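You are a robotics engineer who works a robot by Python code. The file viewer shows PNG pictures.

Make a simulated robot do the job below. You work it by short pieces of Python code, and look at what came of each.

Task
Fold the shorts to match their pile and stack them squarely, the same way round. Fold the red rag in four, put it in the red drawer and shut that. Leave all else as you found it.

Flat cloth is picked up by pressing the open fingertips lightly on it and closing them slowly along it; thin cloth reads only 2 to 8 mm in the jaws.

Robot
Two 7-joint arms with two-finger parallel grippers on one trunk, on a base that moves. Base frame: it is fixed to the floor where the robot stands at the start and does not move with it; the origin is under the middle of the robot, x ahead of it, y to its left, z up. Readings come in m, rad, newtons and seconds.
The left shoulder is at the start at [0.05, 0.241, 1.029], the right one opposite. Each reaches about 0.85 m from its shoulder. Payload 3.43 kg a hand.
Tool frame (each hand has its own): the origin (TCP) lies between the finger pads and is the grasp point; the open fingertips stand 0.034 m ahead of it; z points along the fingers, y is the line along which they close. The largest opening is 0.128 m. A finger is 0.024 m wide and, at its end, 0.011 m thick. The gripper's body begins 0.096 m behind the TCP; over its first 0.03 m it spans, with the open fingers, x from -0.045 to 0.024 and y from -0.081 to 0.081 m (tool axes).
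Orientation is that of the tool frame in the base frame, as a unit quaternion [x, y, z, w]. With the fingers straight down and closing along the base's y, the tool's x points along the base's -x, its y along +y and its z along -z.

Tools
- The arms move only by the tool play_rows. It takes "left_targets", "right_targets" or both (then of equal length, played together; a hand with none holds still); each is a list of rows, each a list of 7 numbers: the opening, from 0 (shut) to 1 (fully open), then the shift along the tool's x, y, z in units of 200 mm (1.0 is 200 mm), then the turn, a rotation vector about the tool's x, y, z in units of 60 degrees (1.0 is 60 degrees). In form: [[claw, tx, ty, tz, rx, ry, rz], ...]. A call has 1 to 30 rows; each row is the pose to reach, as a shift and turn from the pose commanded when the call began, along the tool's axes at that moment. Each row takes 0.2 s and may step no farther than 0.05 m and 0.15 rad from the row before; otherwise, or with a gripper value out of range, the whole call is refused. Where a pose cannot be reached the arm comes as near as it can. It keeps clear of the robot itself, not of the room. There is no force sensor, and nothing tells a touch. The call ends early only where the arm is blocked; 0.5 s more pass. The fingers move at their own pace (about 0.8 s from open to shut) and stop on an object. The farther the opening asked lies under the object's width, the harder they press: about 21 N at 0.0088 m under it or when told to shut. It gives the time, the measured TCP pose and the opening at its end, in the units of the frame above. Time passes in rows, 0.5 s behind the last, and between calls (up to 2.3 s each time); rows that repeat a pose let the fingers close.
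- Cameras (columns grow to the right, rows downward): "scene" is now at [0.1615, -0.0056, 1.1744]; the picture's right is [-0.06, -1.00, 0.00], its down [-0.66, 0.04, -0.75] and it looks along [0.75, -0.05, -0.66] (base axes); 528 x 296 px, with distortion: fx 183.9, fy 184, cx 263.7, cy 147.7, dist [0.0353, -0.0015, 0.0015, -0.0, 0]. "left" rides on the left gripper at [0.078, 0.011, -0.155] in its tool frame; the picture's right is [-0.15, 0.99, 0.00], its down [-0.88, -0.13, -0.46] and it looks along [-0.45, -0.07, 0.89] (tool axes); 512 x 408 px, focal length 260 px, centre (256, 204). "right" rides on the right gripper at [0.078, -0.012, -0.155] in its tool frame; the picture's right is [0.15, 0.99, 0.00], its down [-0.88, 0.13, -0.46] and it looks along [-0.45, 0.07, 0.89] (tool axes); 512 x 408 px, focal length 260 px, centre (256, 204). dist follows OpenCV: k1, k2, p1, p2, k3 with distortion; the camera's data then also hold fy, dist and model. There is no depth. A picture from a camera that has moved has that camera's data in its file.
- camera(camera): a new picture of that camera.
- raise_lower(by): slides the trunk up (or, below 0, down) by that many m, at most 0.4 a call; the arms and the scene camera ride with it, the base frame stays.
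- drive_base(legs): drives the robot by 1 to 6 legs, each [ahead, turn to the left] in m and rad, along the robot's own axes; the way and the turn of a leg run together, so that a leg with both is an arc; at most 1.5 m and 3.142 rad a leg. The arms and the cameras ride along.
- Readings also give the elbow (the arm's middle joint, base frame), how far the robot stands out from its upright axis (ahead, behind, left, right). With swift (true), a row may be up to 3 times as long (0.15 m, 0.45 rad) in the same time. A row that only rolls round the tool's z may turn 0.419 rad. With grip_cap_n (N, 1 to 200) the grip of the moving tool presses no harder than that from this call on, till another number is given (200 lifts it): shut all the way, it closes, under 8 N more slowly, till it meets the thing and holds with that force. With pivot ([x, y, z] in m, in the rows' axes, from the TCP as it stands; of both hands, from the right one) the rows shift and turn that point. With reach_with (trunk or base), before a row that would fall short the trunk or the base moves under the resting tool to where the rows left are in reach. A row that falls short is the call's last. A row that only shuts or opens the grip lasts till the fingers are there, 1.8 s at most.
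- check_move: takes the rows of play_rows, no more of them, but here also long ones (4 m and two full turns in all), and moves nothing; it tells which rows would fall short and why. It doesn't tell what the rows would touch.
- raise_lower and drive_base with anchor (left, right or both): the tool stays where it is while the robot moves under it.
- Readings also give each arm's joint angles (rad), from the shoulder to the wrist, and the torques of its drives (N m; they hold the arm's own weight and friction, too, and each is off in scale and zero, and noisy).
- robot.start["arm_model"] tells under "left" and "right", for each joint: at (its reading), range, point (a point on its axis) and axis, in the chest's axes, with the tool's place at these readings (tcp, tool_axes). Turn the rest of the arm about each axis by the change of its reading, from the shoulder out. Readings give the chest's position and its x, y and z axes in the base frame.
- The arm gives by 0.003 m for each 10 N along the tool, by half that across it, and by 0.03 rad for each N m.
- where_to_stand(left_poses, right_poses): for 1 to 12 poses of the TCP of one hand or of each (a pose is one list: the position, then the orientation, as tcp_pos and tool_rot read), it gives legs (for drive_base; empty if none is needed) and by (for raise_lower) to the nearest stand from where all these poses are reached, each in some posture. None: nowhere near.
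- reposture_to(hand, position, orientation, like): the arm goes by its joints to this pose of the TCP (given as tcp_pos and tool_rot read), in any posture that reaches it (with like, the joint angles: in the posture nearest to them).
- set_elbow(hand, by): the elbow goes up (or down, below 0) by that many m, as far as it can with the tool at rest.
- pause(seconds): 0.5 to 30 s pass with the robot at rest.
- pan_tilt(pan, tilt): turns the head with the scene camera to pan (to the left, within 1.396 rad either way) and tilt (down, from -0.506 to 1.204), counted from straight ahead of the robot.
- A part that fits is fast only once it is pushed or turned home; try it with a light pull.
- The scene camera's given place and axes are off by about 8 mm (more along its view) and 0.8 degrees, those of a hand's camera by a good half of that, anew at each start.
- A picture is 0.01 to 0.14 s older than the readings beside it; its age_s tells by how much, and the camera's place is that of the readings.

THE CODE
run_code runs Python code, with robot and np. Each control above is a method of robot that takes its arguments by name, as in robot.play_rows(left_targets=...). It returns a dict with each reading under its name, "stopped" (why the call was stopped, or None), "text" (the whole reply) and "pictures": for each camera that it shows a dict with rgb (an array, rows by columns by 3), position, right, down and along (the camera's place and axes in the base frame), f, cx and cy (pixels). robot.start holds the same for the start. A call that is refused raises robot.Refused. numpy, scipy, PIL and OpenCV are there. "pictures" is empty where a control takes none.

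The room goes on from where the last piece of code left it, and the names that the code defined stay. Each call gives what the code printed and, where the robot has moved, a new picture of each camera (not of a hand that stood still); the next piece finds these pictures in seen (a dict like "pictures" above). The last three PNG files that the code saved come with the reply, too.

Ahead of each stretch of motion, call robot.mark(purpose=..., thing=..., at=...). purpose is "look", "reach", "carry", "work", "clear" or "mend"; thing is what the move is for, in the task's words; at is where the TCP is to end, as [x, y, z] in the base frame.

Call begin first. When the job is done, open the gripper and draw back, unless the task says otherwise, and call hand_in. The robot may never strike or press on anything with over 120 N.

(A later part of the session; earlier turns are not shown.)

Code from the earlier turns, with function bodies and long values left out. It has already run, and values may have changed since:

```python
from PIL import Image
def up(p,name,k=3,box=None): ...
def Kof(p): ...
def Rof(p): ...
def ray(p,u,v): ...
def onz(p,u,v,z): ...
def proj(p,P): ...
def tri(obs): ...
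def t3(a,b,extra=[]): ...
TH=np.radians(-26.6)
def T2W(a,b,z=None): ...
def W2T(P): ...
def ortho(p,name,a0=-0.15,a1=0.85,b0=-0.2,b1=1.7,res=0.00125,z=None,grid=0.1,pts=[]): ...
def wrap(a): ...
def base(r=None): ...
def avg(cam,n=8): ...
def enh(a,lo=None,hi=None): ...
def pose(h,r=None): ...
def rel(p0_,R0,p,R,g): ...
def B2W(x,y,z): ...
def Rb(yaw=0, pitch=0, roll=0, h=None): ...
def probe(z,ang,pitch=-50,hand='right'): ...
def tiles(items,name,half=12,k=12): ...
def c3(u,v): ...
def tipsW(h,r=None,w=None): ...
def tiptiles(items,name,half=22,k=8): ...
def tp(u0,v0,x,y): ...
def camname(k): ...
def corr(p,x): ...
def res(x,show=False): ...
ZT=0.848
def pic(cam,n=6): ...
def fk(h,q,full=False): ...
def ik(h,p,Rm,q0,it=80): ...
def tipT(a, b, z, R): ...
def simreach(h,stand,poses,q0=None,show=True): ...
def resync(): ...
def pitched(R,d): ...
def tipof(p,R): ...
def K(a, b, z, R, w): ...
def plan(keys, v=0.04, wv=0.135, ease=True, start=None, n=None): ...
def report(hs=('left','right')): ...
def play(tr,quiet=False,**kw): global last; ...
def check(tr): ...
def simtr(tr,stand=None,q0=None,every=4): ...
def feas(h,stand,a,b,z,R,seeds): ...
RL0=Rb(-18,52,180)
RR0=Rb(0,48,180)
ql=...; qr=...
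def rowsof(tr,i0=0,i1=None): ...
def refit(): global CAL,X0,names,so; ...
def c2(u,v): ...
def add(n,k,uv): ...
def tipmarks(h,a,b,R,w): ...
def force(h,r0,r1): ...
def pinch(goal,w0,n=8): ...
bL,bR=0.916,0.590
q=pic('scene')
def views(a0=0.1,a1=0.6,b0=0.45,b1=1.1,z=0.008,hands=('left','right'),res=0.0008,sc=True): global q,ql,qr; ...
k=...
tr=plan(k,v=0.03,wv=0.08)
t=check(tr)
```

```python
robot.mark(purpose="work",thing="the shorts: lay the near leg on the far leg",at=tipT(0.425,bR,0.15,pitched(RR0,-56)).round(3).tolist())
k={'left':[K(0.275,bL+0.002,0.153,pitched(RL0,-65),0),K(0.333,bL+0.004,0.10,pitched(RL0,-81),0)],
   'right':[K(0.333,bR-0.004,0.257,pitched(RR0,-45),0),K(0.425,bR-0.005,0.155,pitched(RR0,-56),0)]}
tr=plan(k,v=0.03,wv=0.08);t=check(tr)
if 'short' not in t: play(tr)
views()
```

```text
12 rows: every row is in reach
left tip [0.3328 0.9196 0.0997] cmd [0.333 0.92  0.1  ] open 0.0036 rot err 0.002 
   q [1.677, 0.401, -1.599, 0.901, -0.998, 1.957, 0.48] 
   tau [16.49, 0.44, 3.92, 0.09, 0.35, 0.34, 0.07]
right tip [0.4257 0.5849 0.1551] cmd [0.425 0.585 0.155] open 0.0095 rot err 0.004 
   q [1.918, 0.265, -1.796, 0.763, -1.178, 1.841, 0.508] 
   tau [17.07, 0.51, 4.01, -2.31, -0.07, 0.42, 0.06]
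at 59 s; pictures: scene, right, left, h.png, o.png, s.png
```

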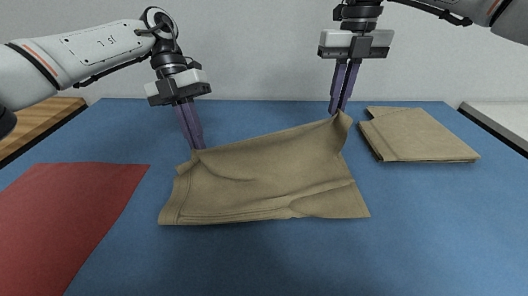

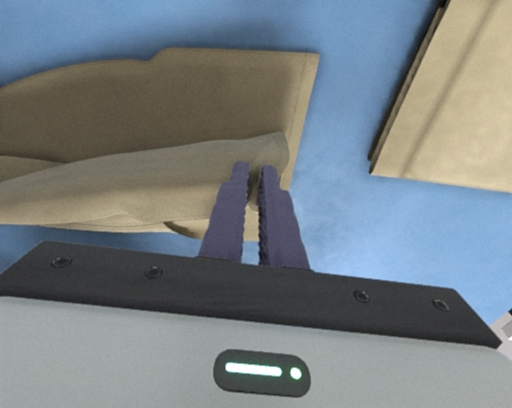

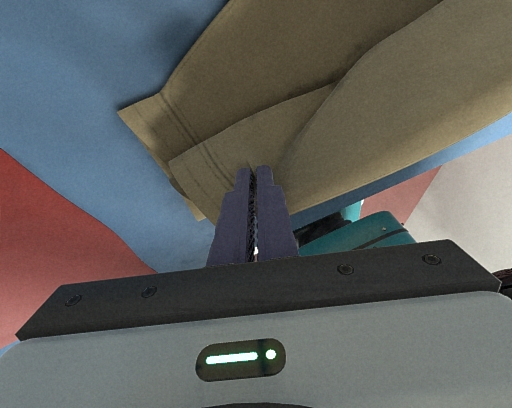

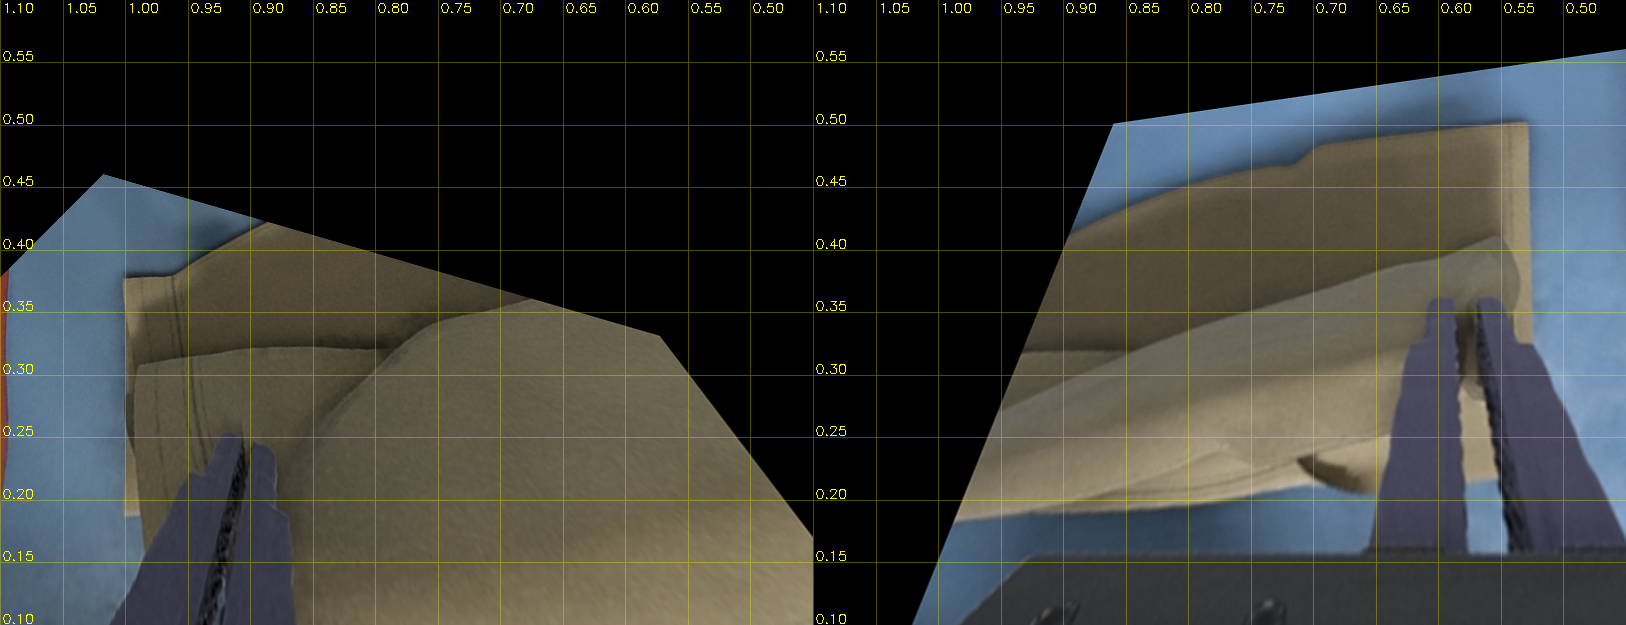

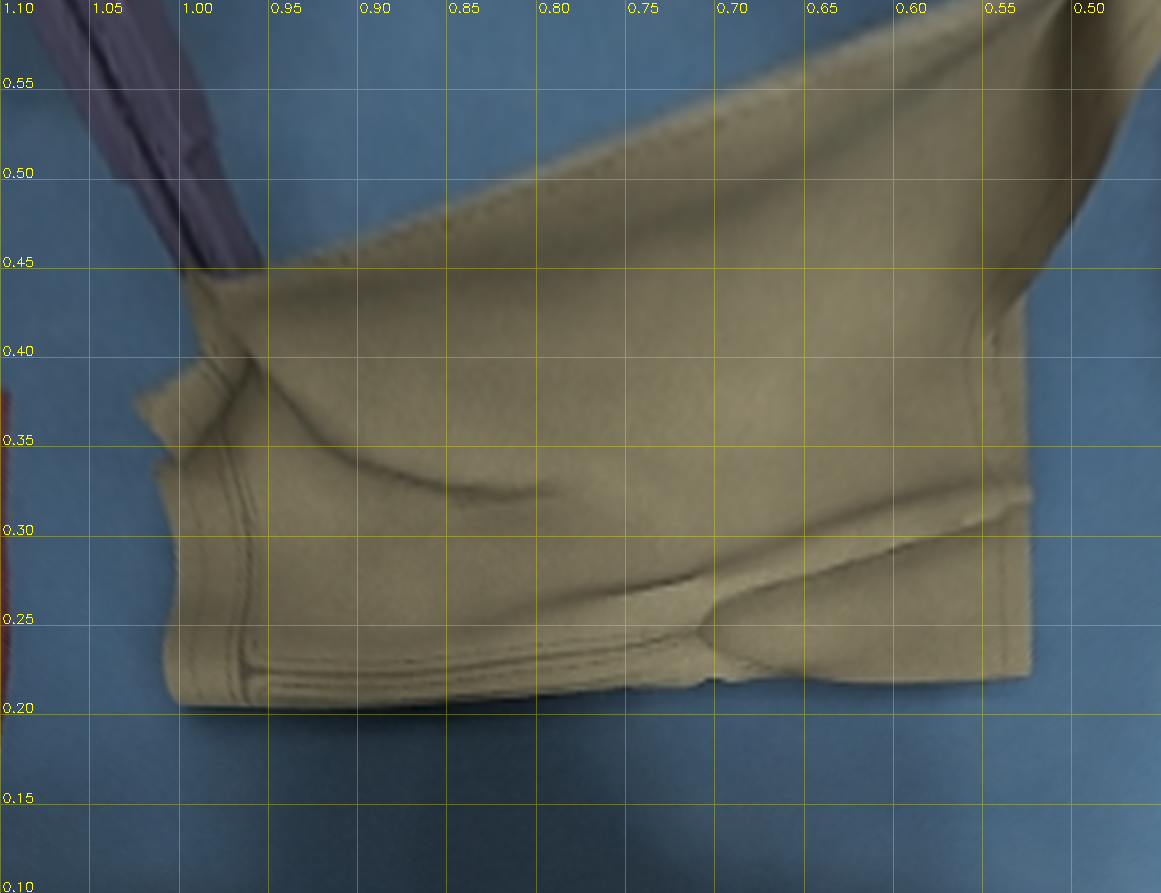

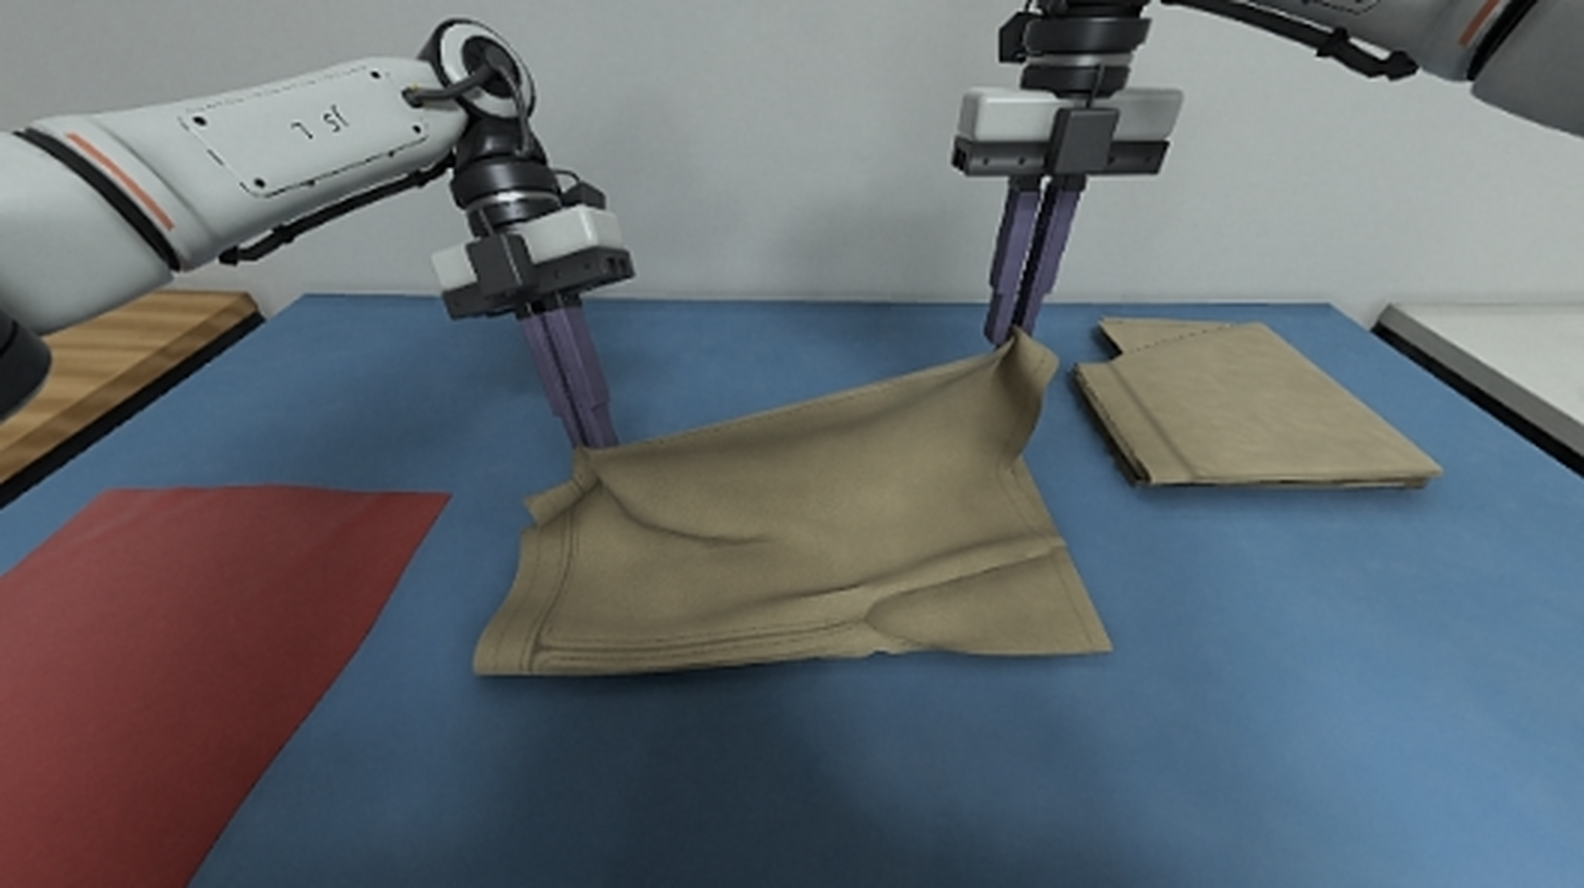

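```python
robot.mark(purpose="mend",thing="the shorts: line up the inner edges of the legs",at=tipT(0.245,bR,0.24,pitched(RR0,-46)).round(3).tolist())
k={'left':[K(0.305,bL+0.002,0.125,pitched(RL0,-76),0),K(0.262,bL+0.002,0.132,pitched(RL0,-70),0)],
   'right':[K(0.335,bR-0.002,0.24,pitched(RR0,-52),0),K(0.245,bR-0.002,0.243,pitched(RR0,-46),0)]}
tr=plan(k,v=0.03,wv=0.08);t=check(tr)
if 'short' not in t: play(tr)
views()
```

```text
10 rows: every row is in reach
left tip [0.2623 0.9174 0.1319] cmd [0.262 0.918 0.132] open 0.0036 rot err 0.005 
   q [1.775, 0.71, -1.529, 1.562, -0.991, 1.759, 0.787] 
   tau [12.6, -0.47, 5.67, -0.14, 0.38, -0.13, 0.08]
right tip [0.2452 0.5877 0.2429] cmd [0.245 0.588 0.243] open 0.0095 rot err 0.004 
   q [2.344, 0.712, -1.756, 1.787, -0.967, 1.751, 1.086] 
   tau [10.92, -2.24, 5.3, -4.11, 0.01, 0.3, 0.01]
at 63 s; pictures: scene, right, left, h.png, o.png, s.png
```

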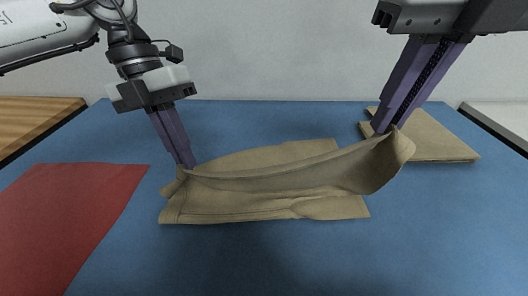

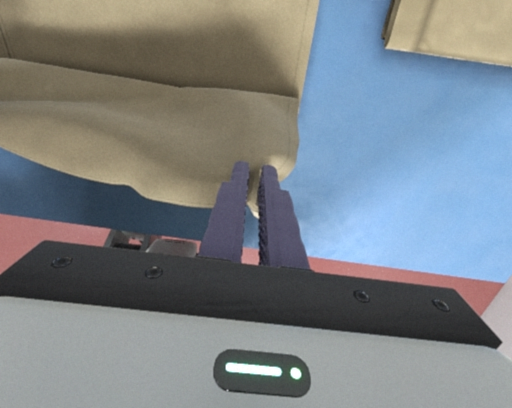

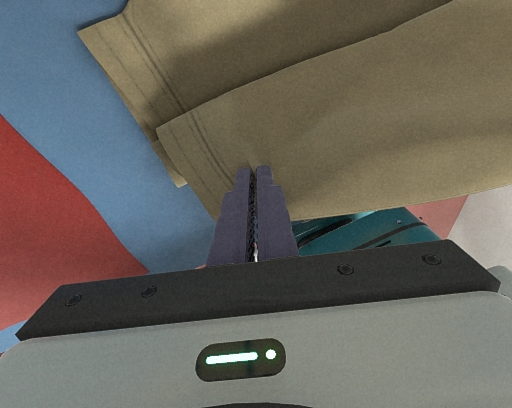

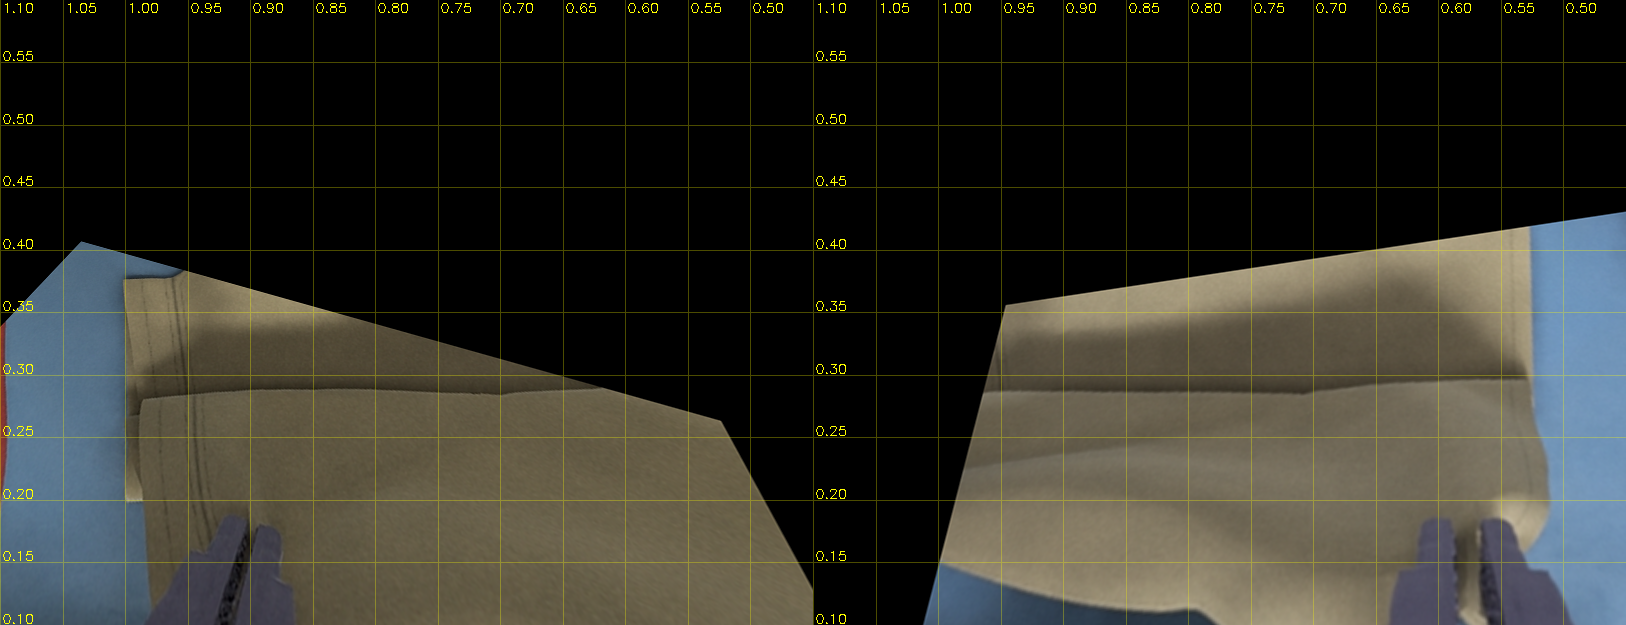

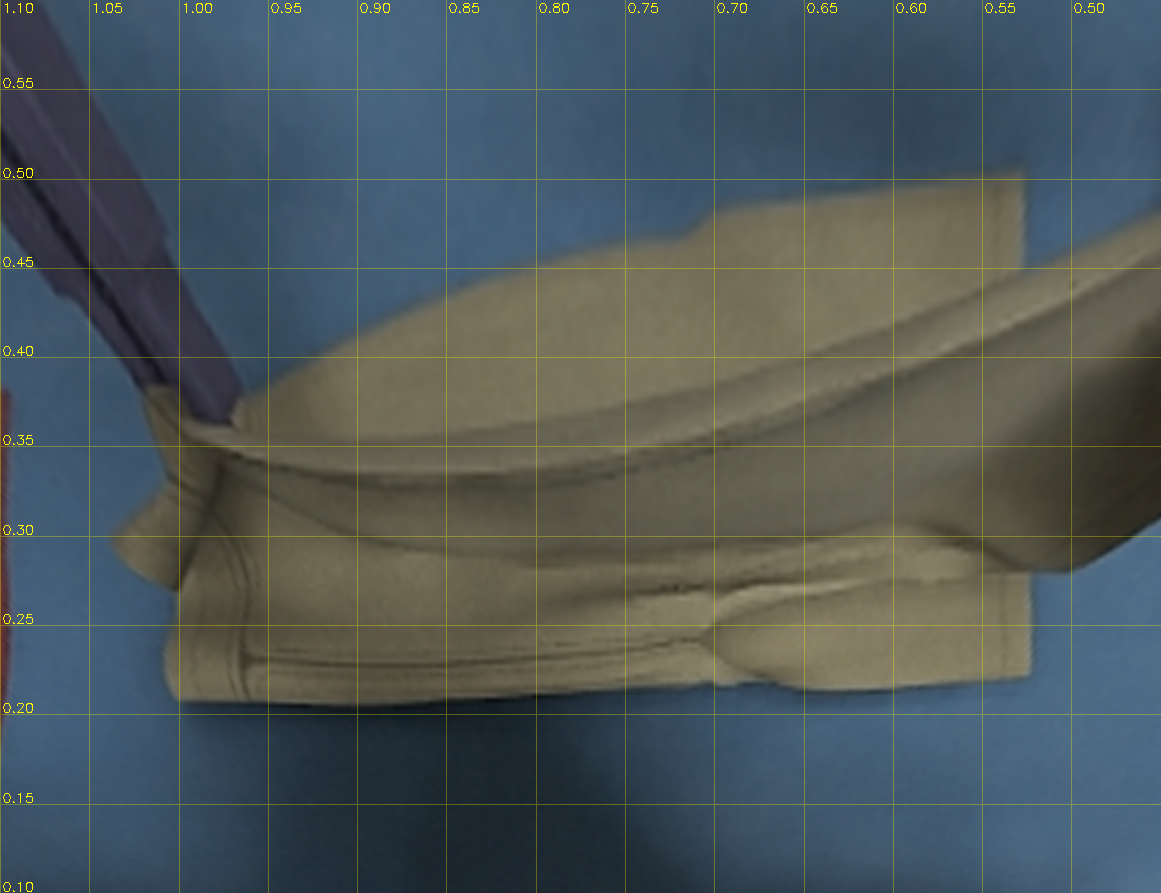

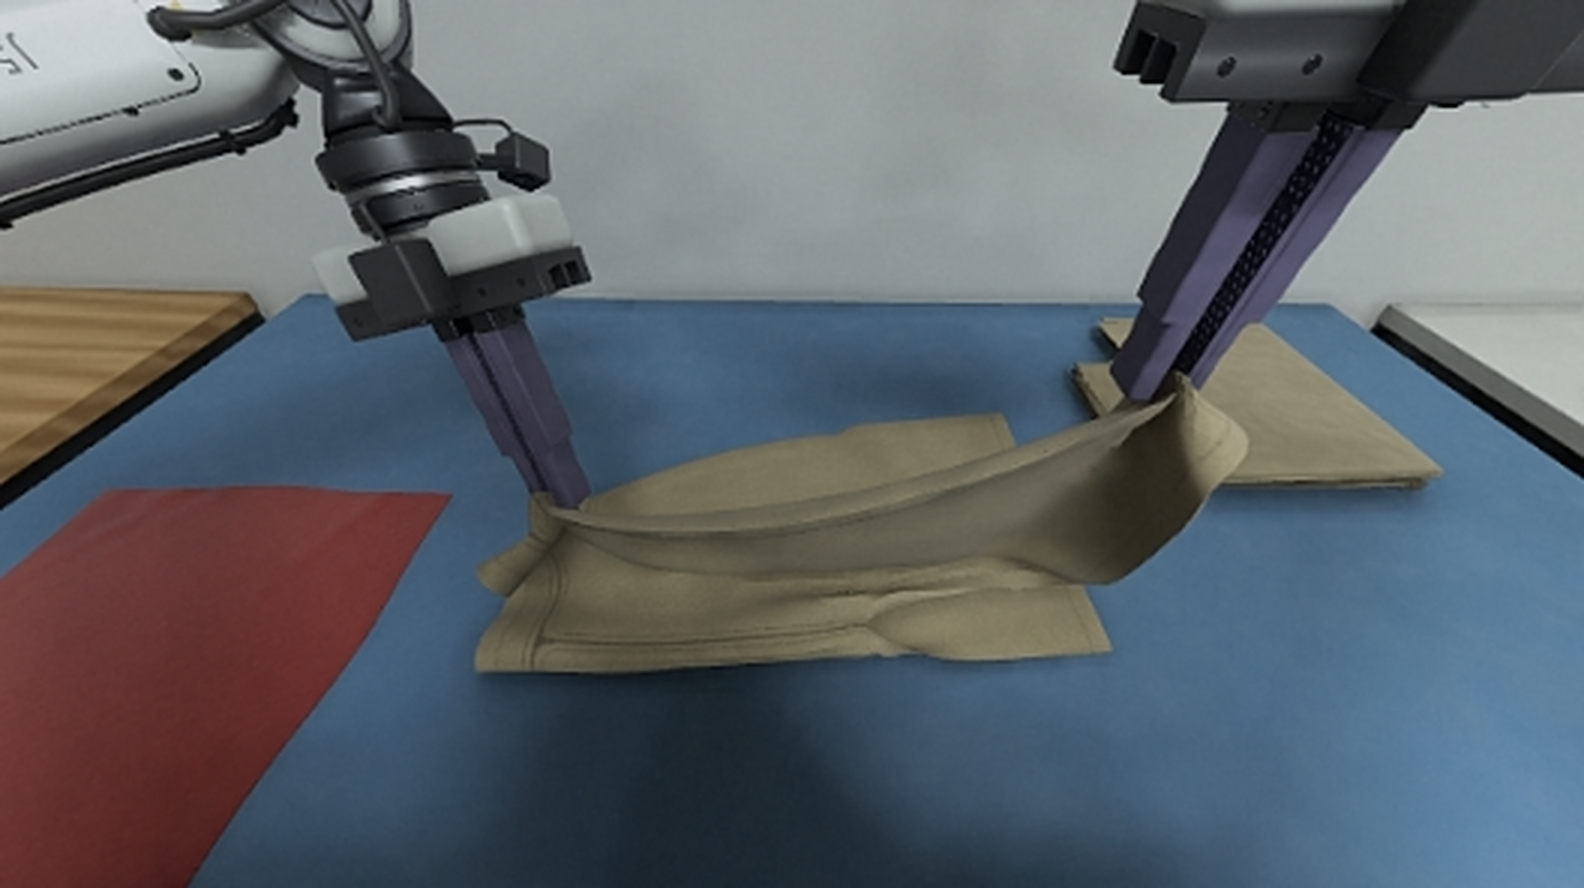

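```python
robot.mark(purpose="mend",thing="the shorts: line up the inner edges of the legs",at=tipT(0.225,bR,0.23,pitched(RR0,-45)).round(3).tolist())
k={'left':[K(0.225,bL+0.002,0.155,pitched(RL0,-62),0),K(0.195,bL+0.002,0.163,pitched(RL0,-58),0),K(0.245,bL+0.002,0.127,pitched(RL0,-68),0)],
   'right':[K(0.205,bR-0.002,0.272,pitched(RR0,-40),0),K(0.155,bR-0.002,0.268,pitched(RR0,-36),0),K(0.225,bR-0.002,0.23,pitched(RR0,-45),0)]}
tr=plan(k,v=0.02,wv=0.08);t=check(tr)
if 'short' not in t: play(tr)
views()
```

```text
12 rows: every row is in reach
left tip [0.2451 0.9177 0.1266] cmd [0.245 0.918 0.127] open 0.0036 rot err 0.004 
   q [1.791, 0.77, -1.538, 1.689, -1.002, 1.702, 0.827] 
   tau [12.56, -0.51, 5.5, -0.54, 0.44, -0.16, 0.1]
right tip [0.2255 0.5877 0.23  ] cmd [0.225 0.588 0.23 ] open 0.0095 rot err 0.003 
   q [2.349, 0.757, -1.742, 1.904, -0.972, 1.717, 1.15] 
   tau [11.12, -1.45, 5.35, -3.73, -0.12, 0.17, 0.09]
at 66 s; pictures: scene, right, left, h.png, o.png, s.png
```

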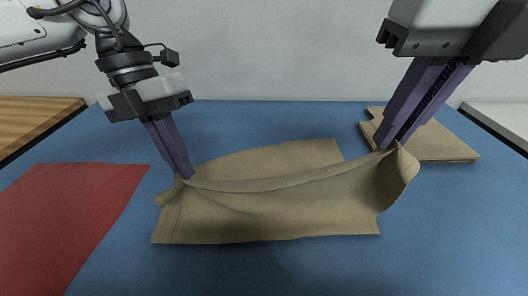

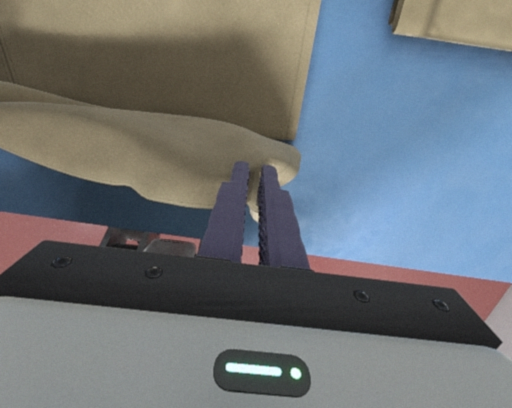

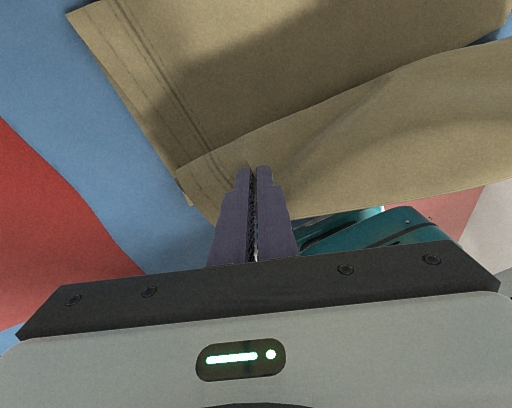

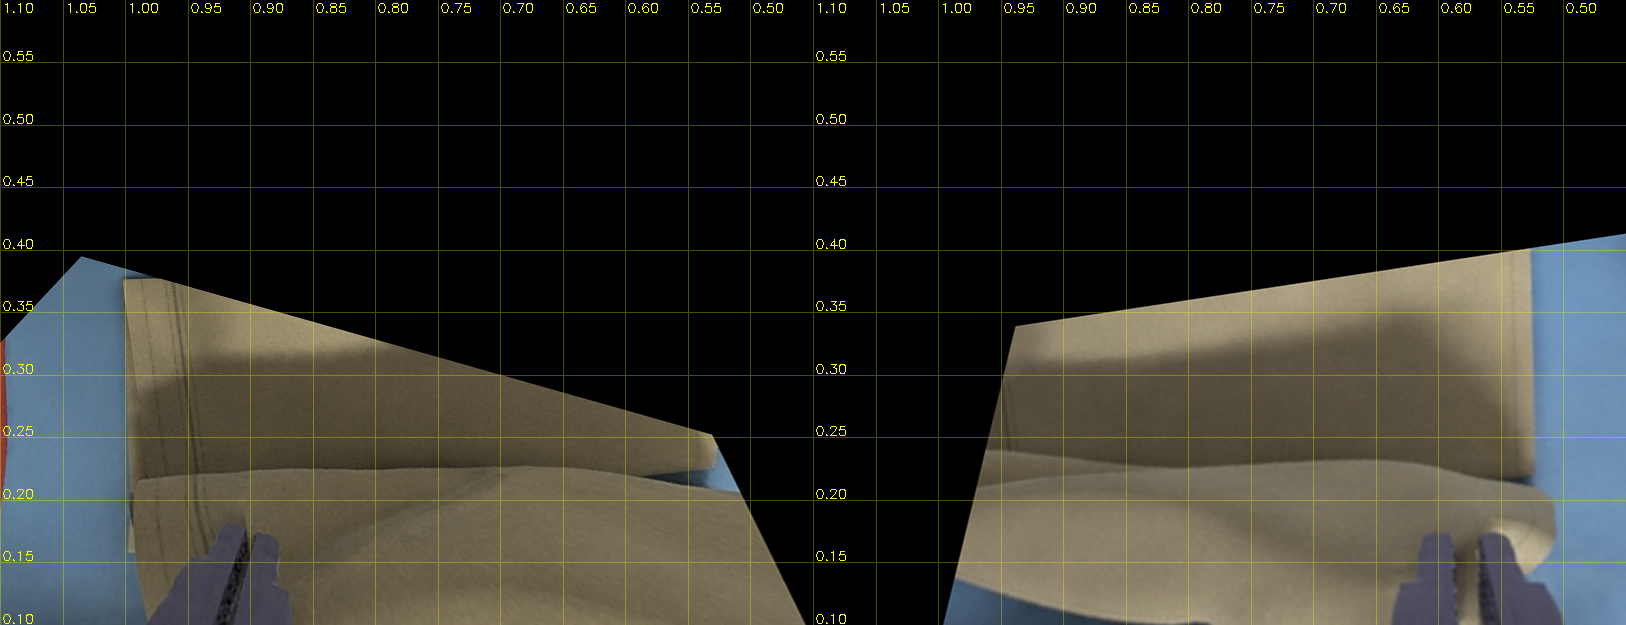

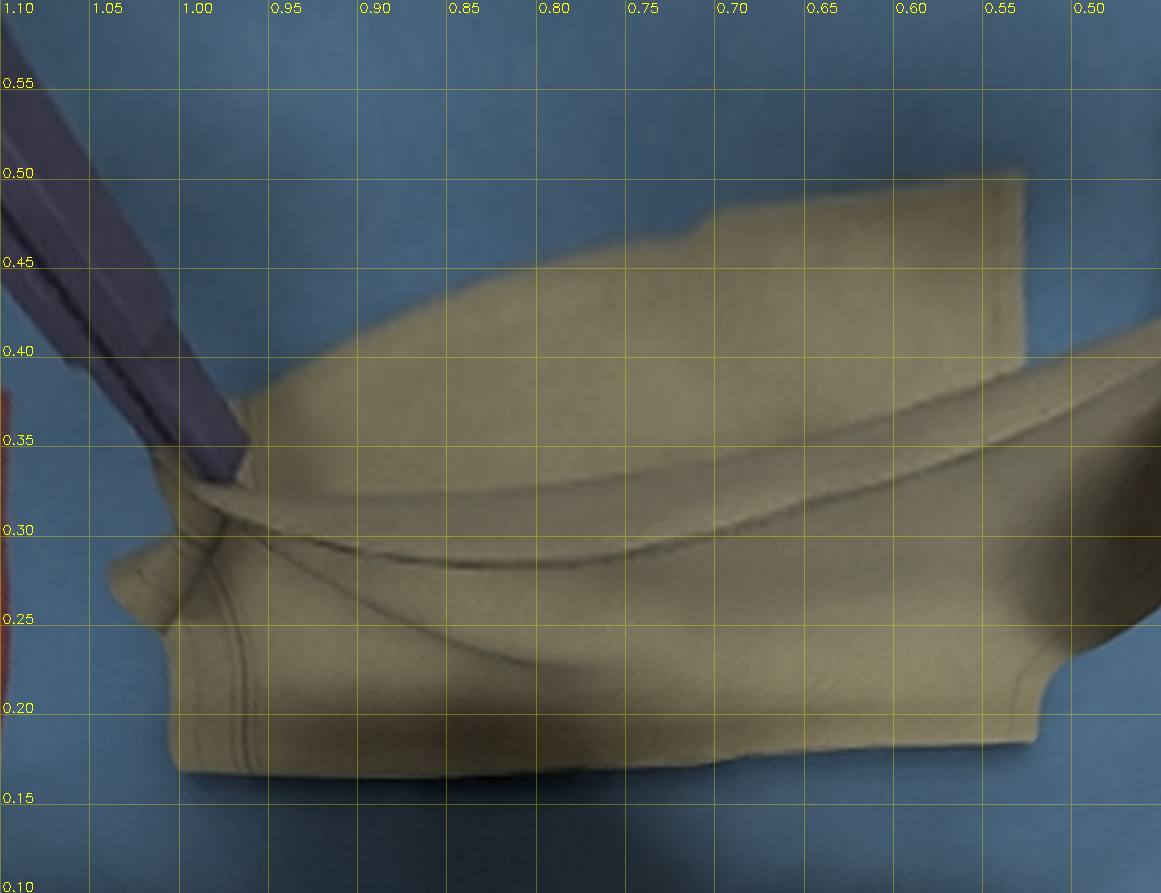

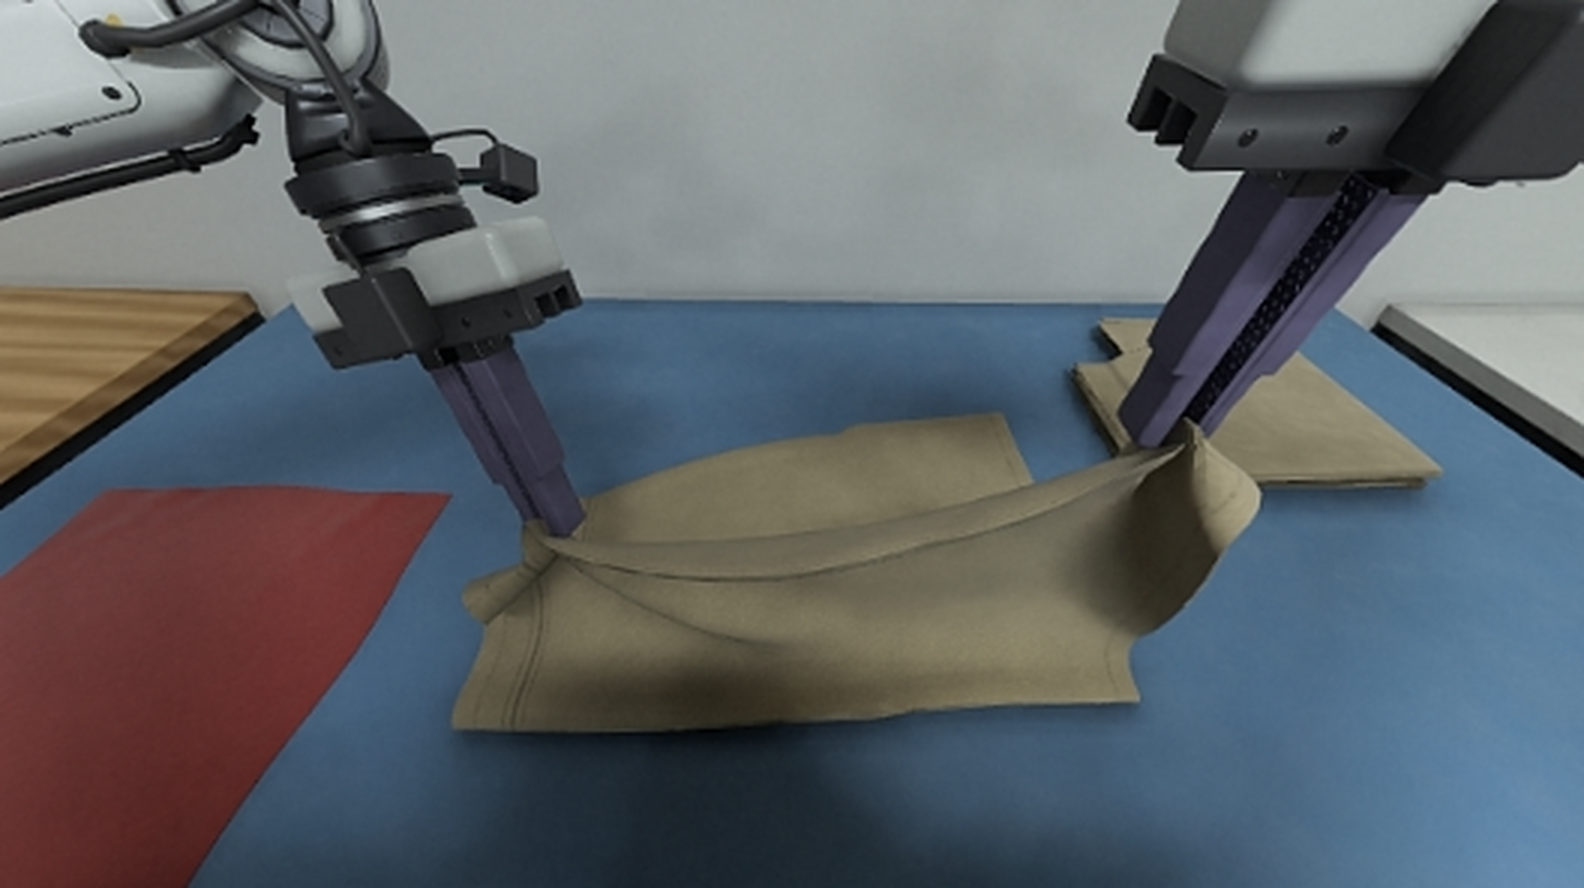

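```python
robot.mark(purpose="work",thing="the shorts: lay the near leg on the far leg",at=tipT(0.45,bR,0.045,pitched(RR0,-58)).round(3).tolist())
k={'left':[K(0.30,bL+0.003,0.085,pitched(RL0,-78),0),K(0.352,bL+0.004,0.045,pitched(RL0,-82),0)],
   'right':[K(0.335,bR-0.003,0.135,pitched(RR0,-55),0),K(0.445,bR-0.004,0.048,pitched(RR0,-58),0)]}
tr=plan(k,v=0.025,wv=0.08);t=check(tr)
if 'short' not in t: play(tr)
views()
```

```text
14 rows: every row is in reach
left tip [0.352  0.9196 0.0451] cmd [0.352 0.92  0.045] open 0.0036 rot err 0.006 
   q [1.588, 0.302, -1.634, 0.7, -1.059, 1.932, 0.339] 
   tau [17.16, 0.67, 3.31, 0.29, 0.38, 0.43, 0.09]
right tip [0.4456 0.5853 0.0479] cmd [0.445 0.586 0.048] open 0.0095 rot err 0.009 
   q [1.745, 0.192, -1.909, 0.634, -1.159, 1.691, 0.421] 
   tau [18.66, 0.01, 3.73, -3.14, -0.1, 0.39, 0.03]
at 70 s; pictures: scene, right, left, h.png, o.png, s.png
```

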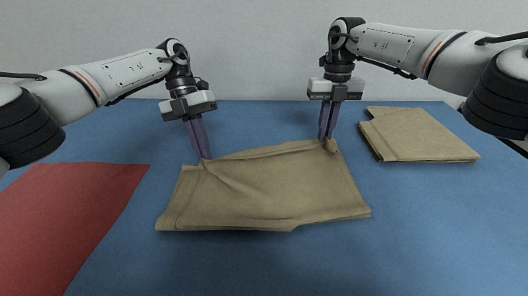

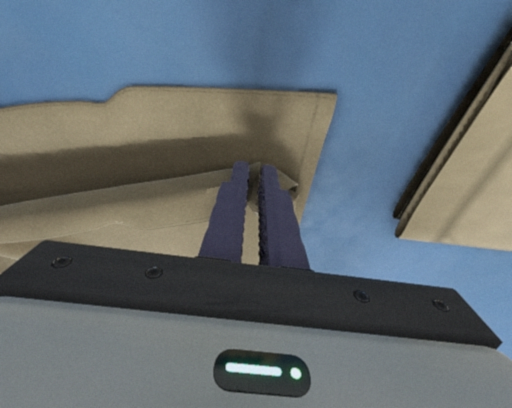

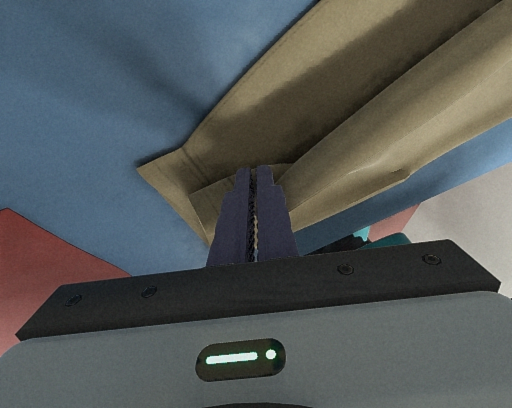

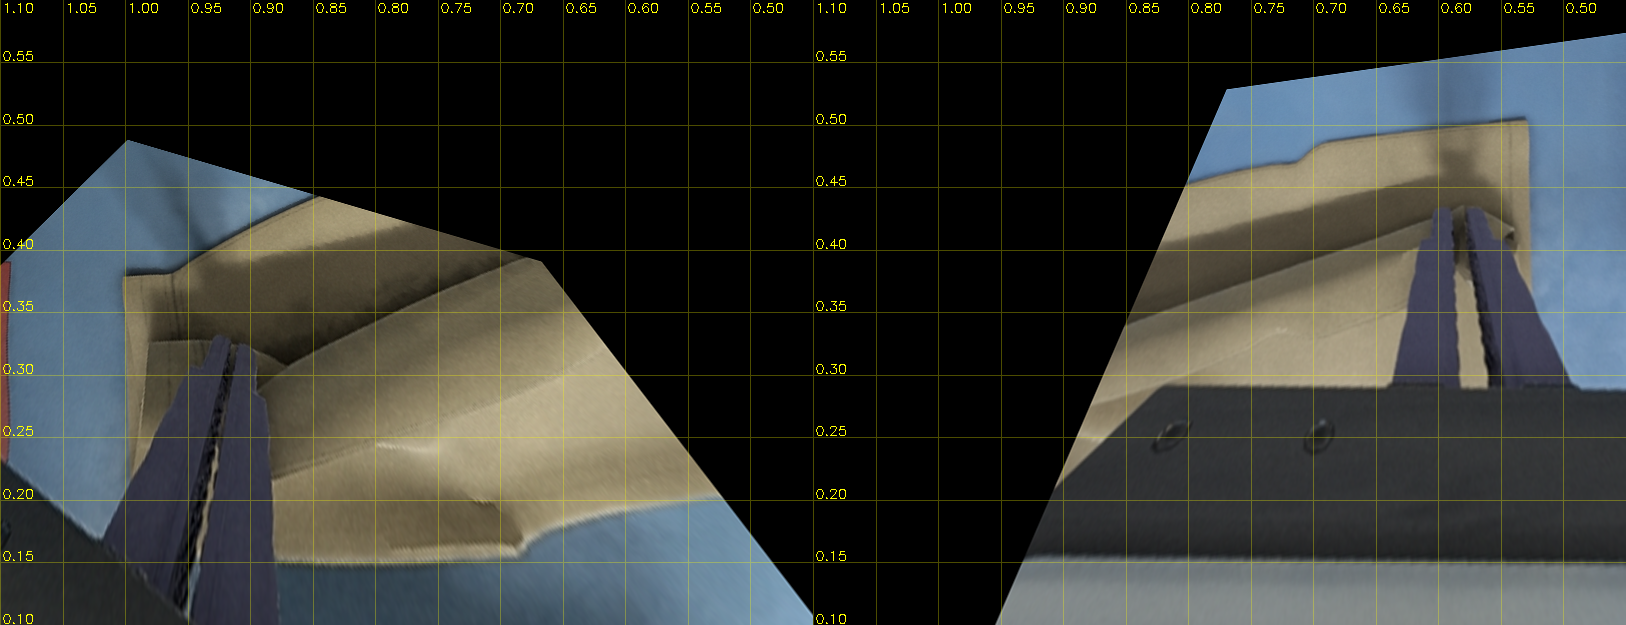

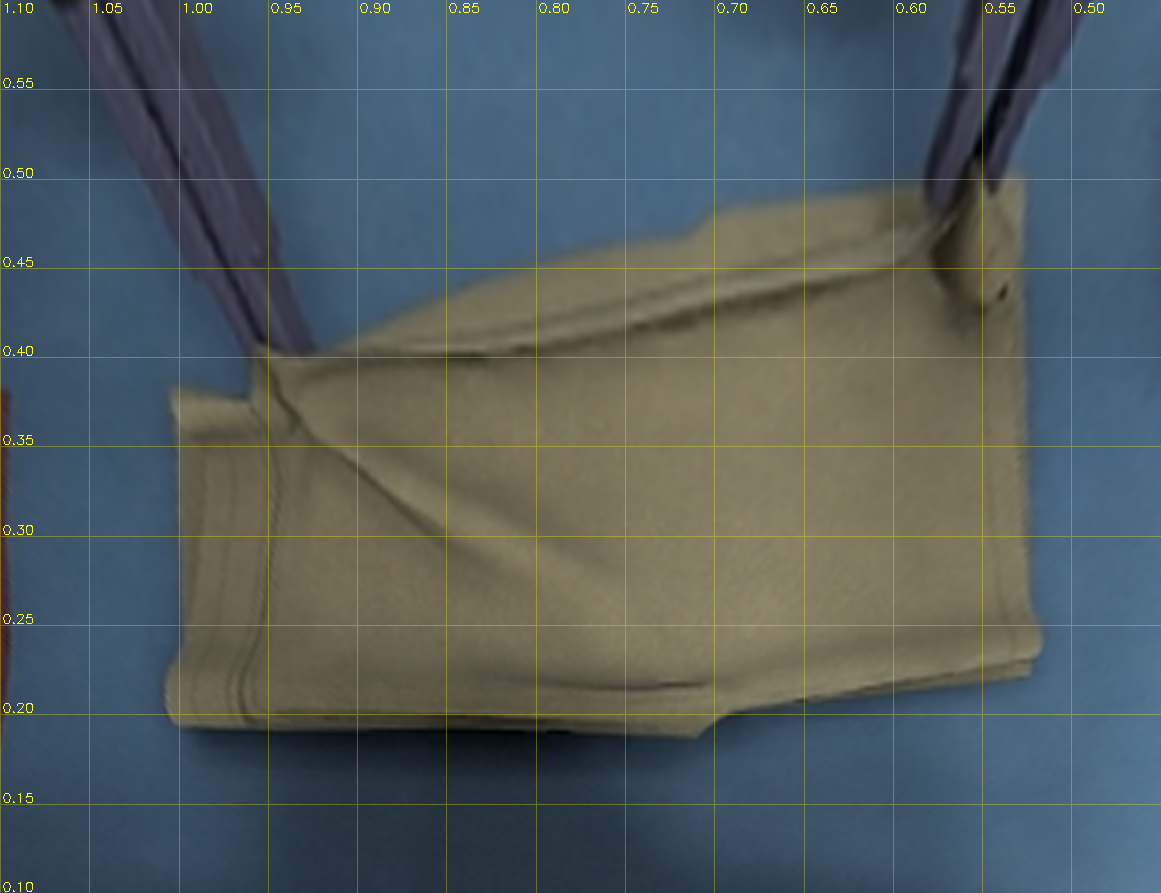

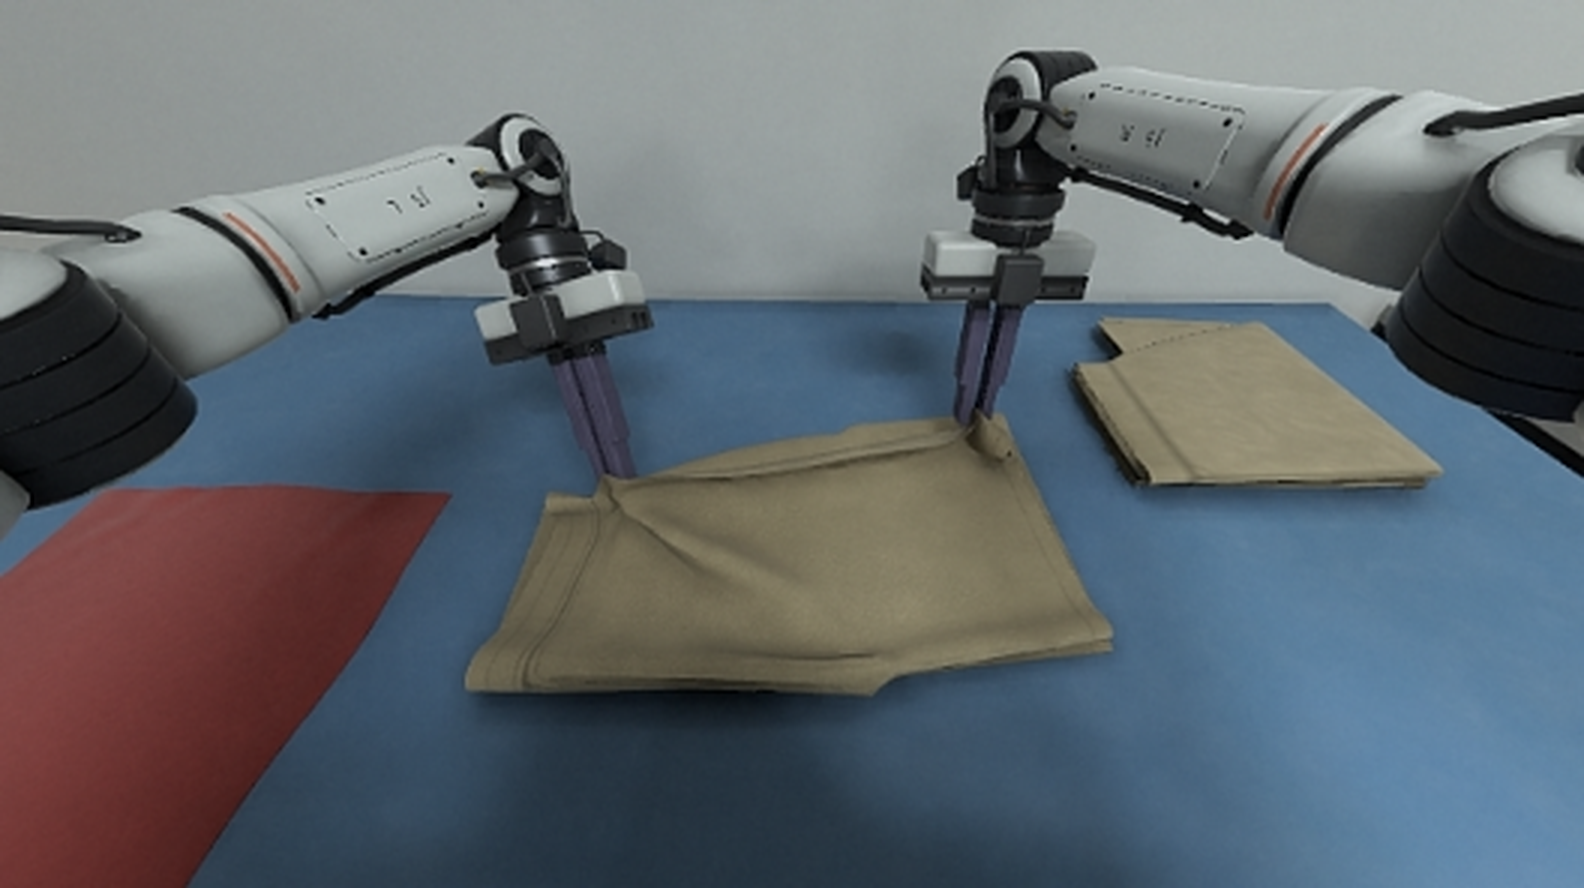

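```python
robot.mark(purpose="clear",thing="the shorts",at=tipT(0.51,bR,0.07,pitched(RR0,-40)).round(3).tolist())
k={'left':[K(0.36,0.921,0.036,pitched(RL0,-82),0),K(0.364,0.925,0.034,pitched(RL0,-81),0.022),K(0.372,0.927,0.034,pitched(RL0,-78),0.028),K(0.42,0.928,0.042,pitched(RL0,-64),0.032),K(0.44,0.928,0.075,pitched(RL0,-55),0.035)],
   'right':[K(0.453,0.585,0.037,pitched(RR0,-58),0),K(0.457,0.581,0.035,pitched(RR0,-57),0.026),K(0.465,0.579,0.035,pitched(RR0,-55),0.032),K(0.51,0.578,0.042,pitched(RR0,-42),0.035),K(0.525,0.578,0.075,pitched(RR0,-36),0.035)]}
t1=plan({h:v[:1] for h,v in k.items()},n=2)
tr={h:t1[h]+[(q_[0]-q_[1].apply([0,0,0.034]),q_[1],q_[2]) for q_ in (v[1],v[1],v[2],v[2])] for h,v in k.items()}
t2=plan({h:v[3:] for h,v in k.items()},start={h:v[2] for h,v in k.items()},v=0.02)
tr={h:tr[h]+t2[h] for h in tr};t=check(tr)
if 'short' not in t: play(tr)
views()
```

```text
12 rows: every row is in reach
left tip [0.4403 0.9279 0.0753] cmd [0.44  0.928 0.075] open 0.0348 rot err 0.004 
   q [1.707, 0.428, -1.618, 0.929, -1.227, 1.604, 0.319] 
   tau [16.04, -0.97, 4.7, -0.32, 0.34, -0.04, -0.01]
right tip [0.5256 0.5775 0.0761] cmd [0.525 0.578 0.075] open 0.0348 rot err 0.006 
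   q [1.834, 0.304, -1.923, 0.853, -1.311, 1.358, 0.522] 
   tau [17.23, -0.52, 4.55, -3.21, -0.12, 0.02, 0.03]
at 73 s; pictures: scene, right, left, h.png, o.png, s.png
```

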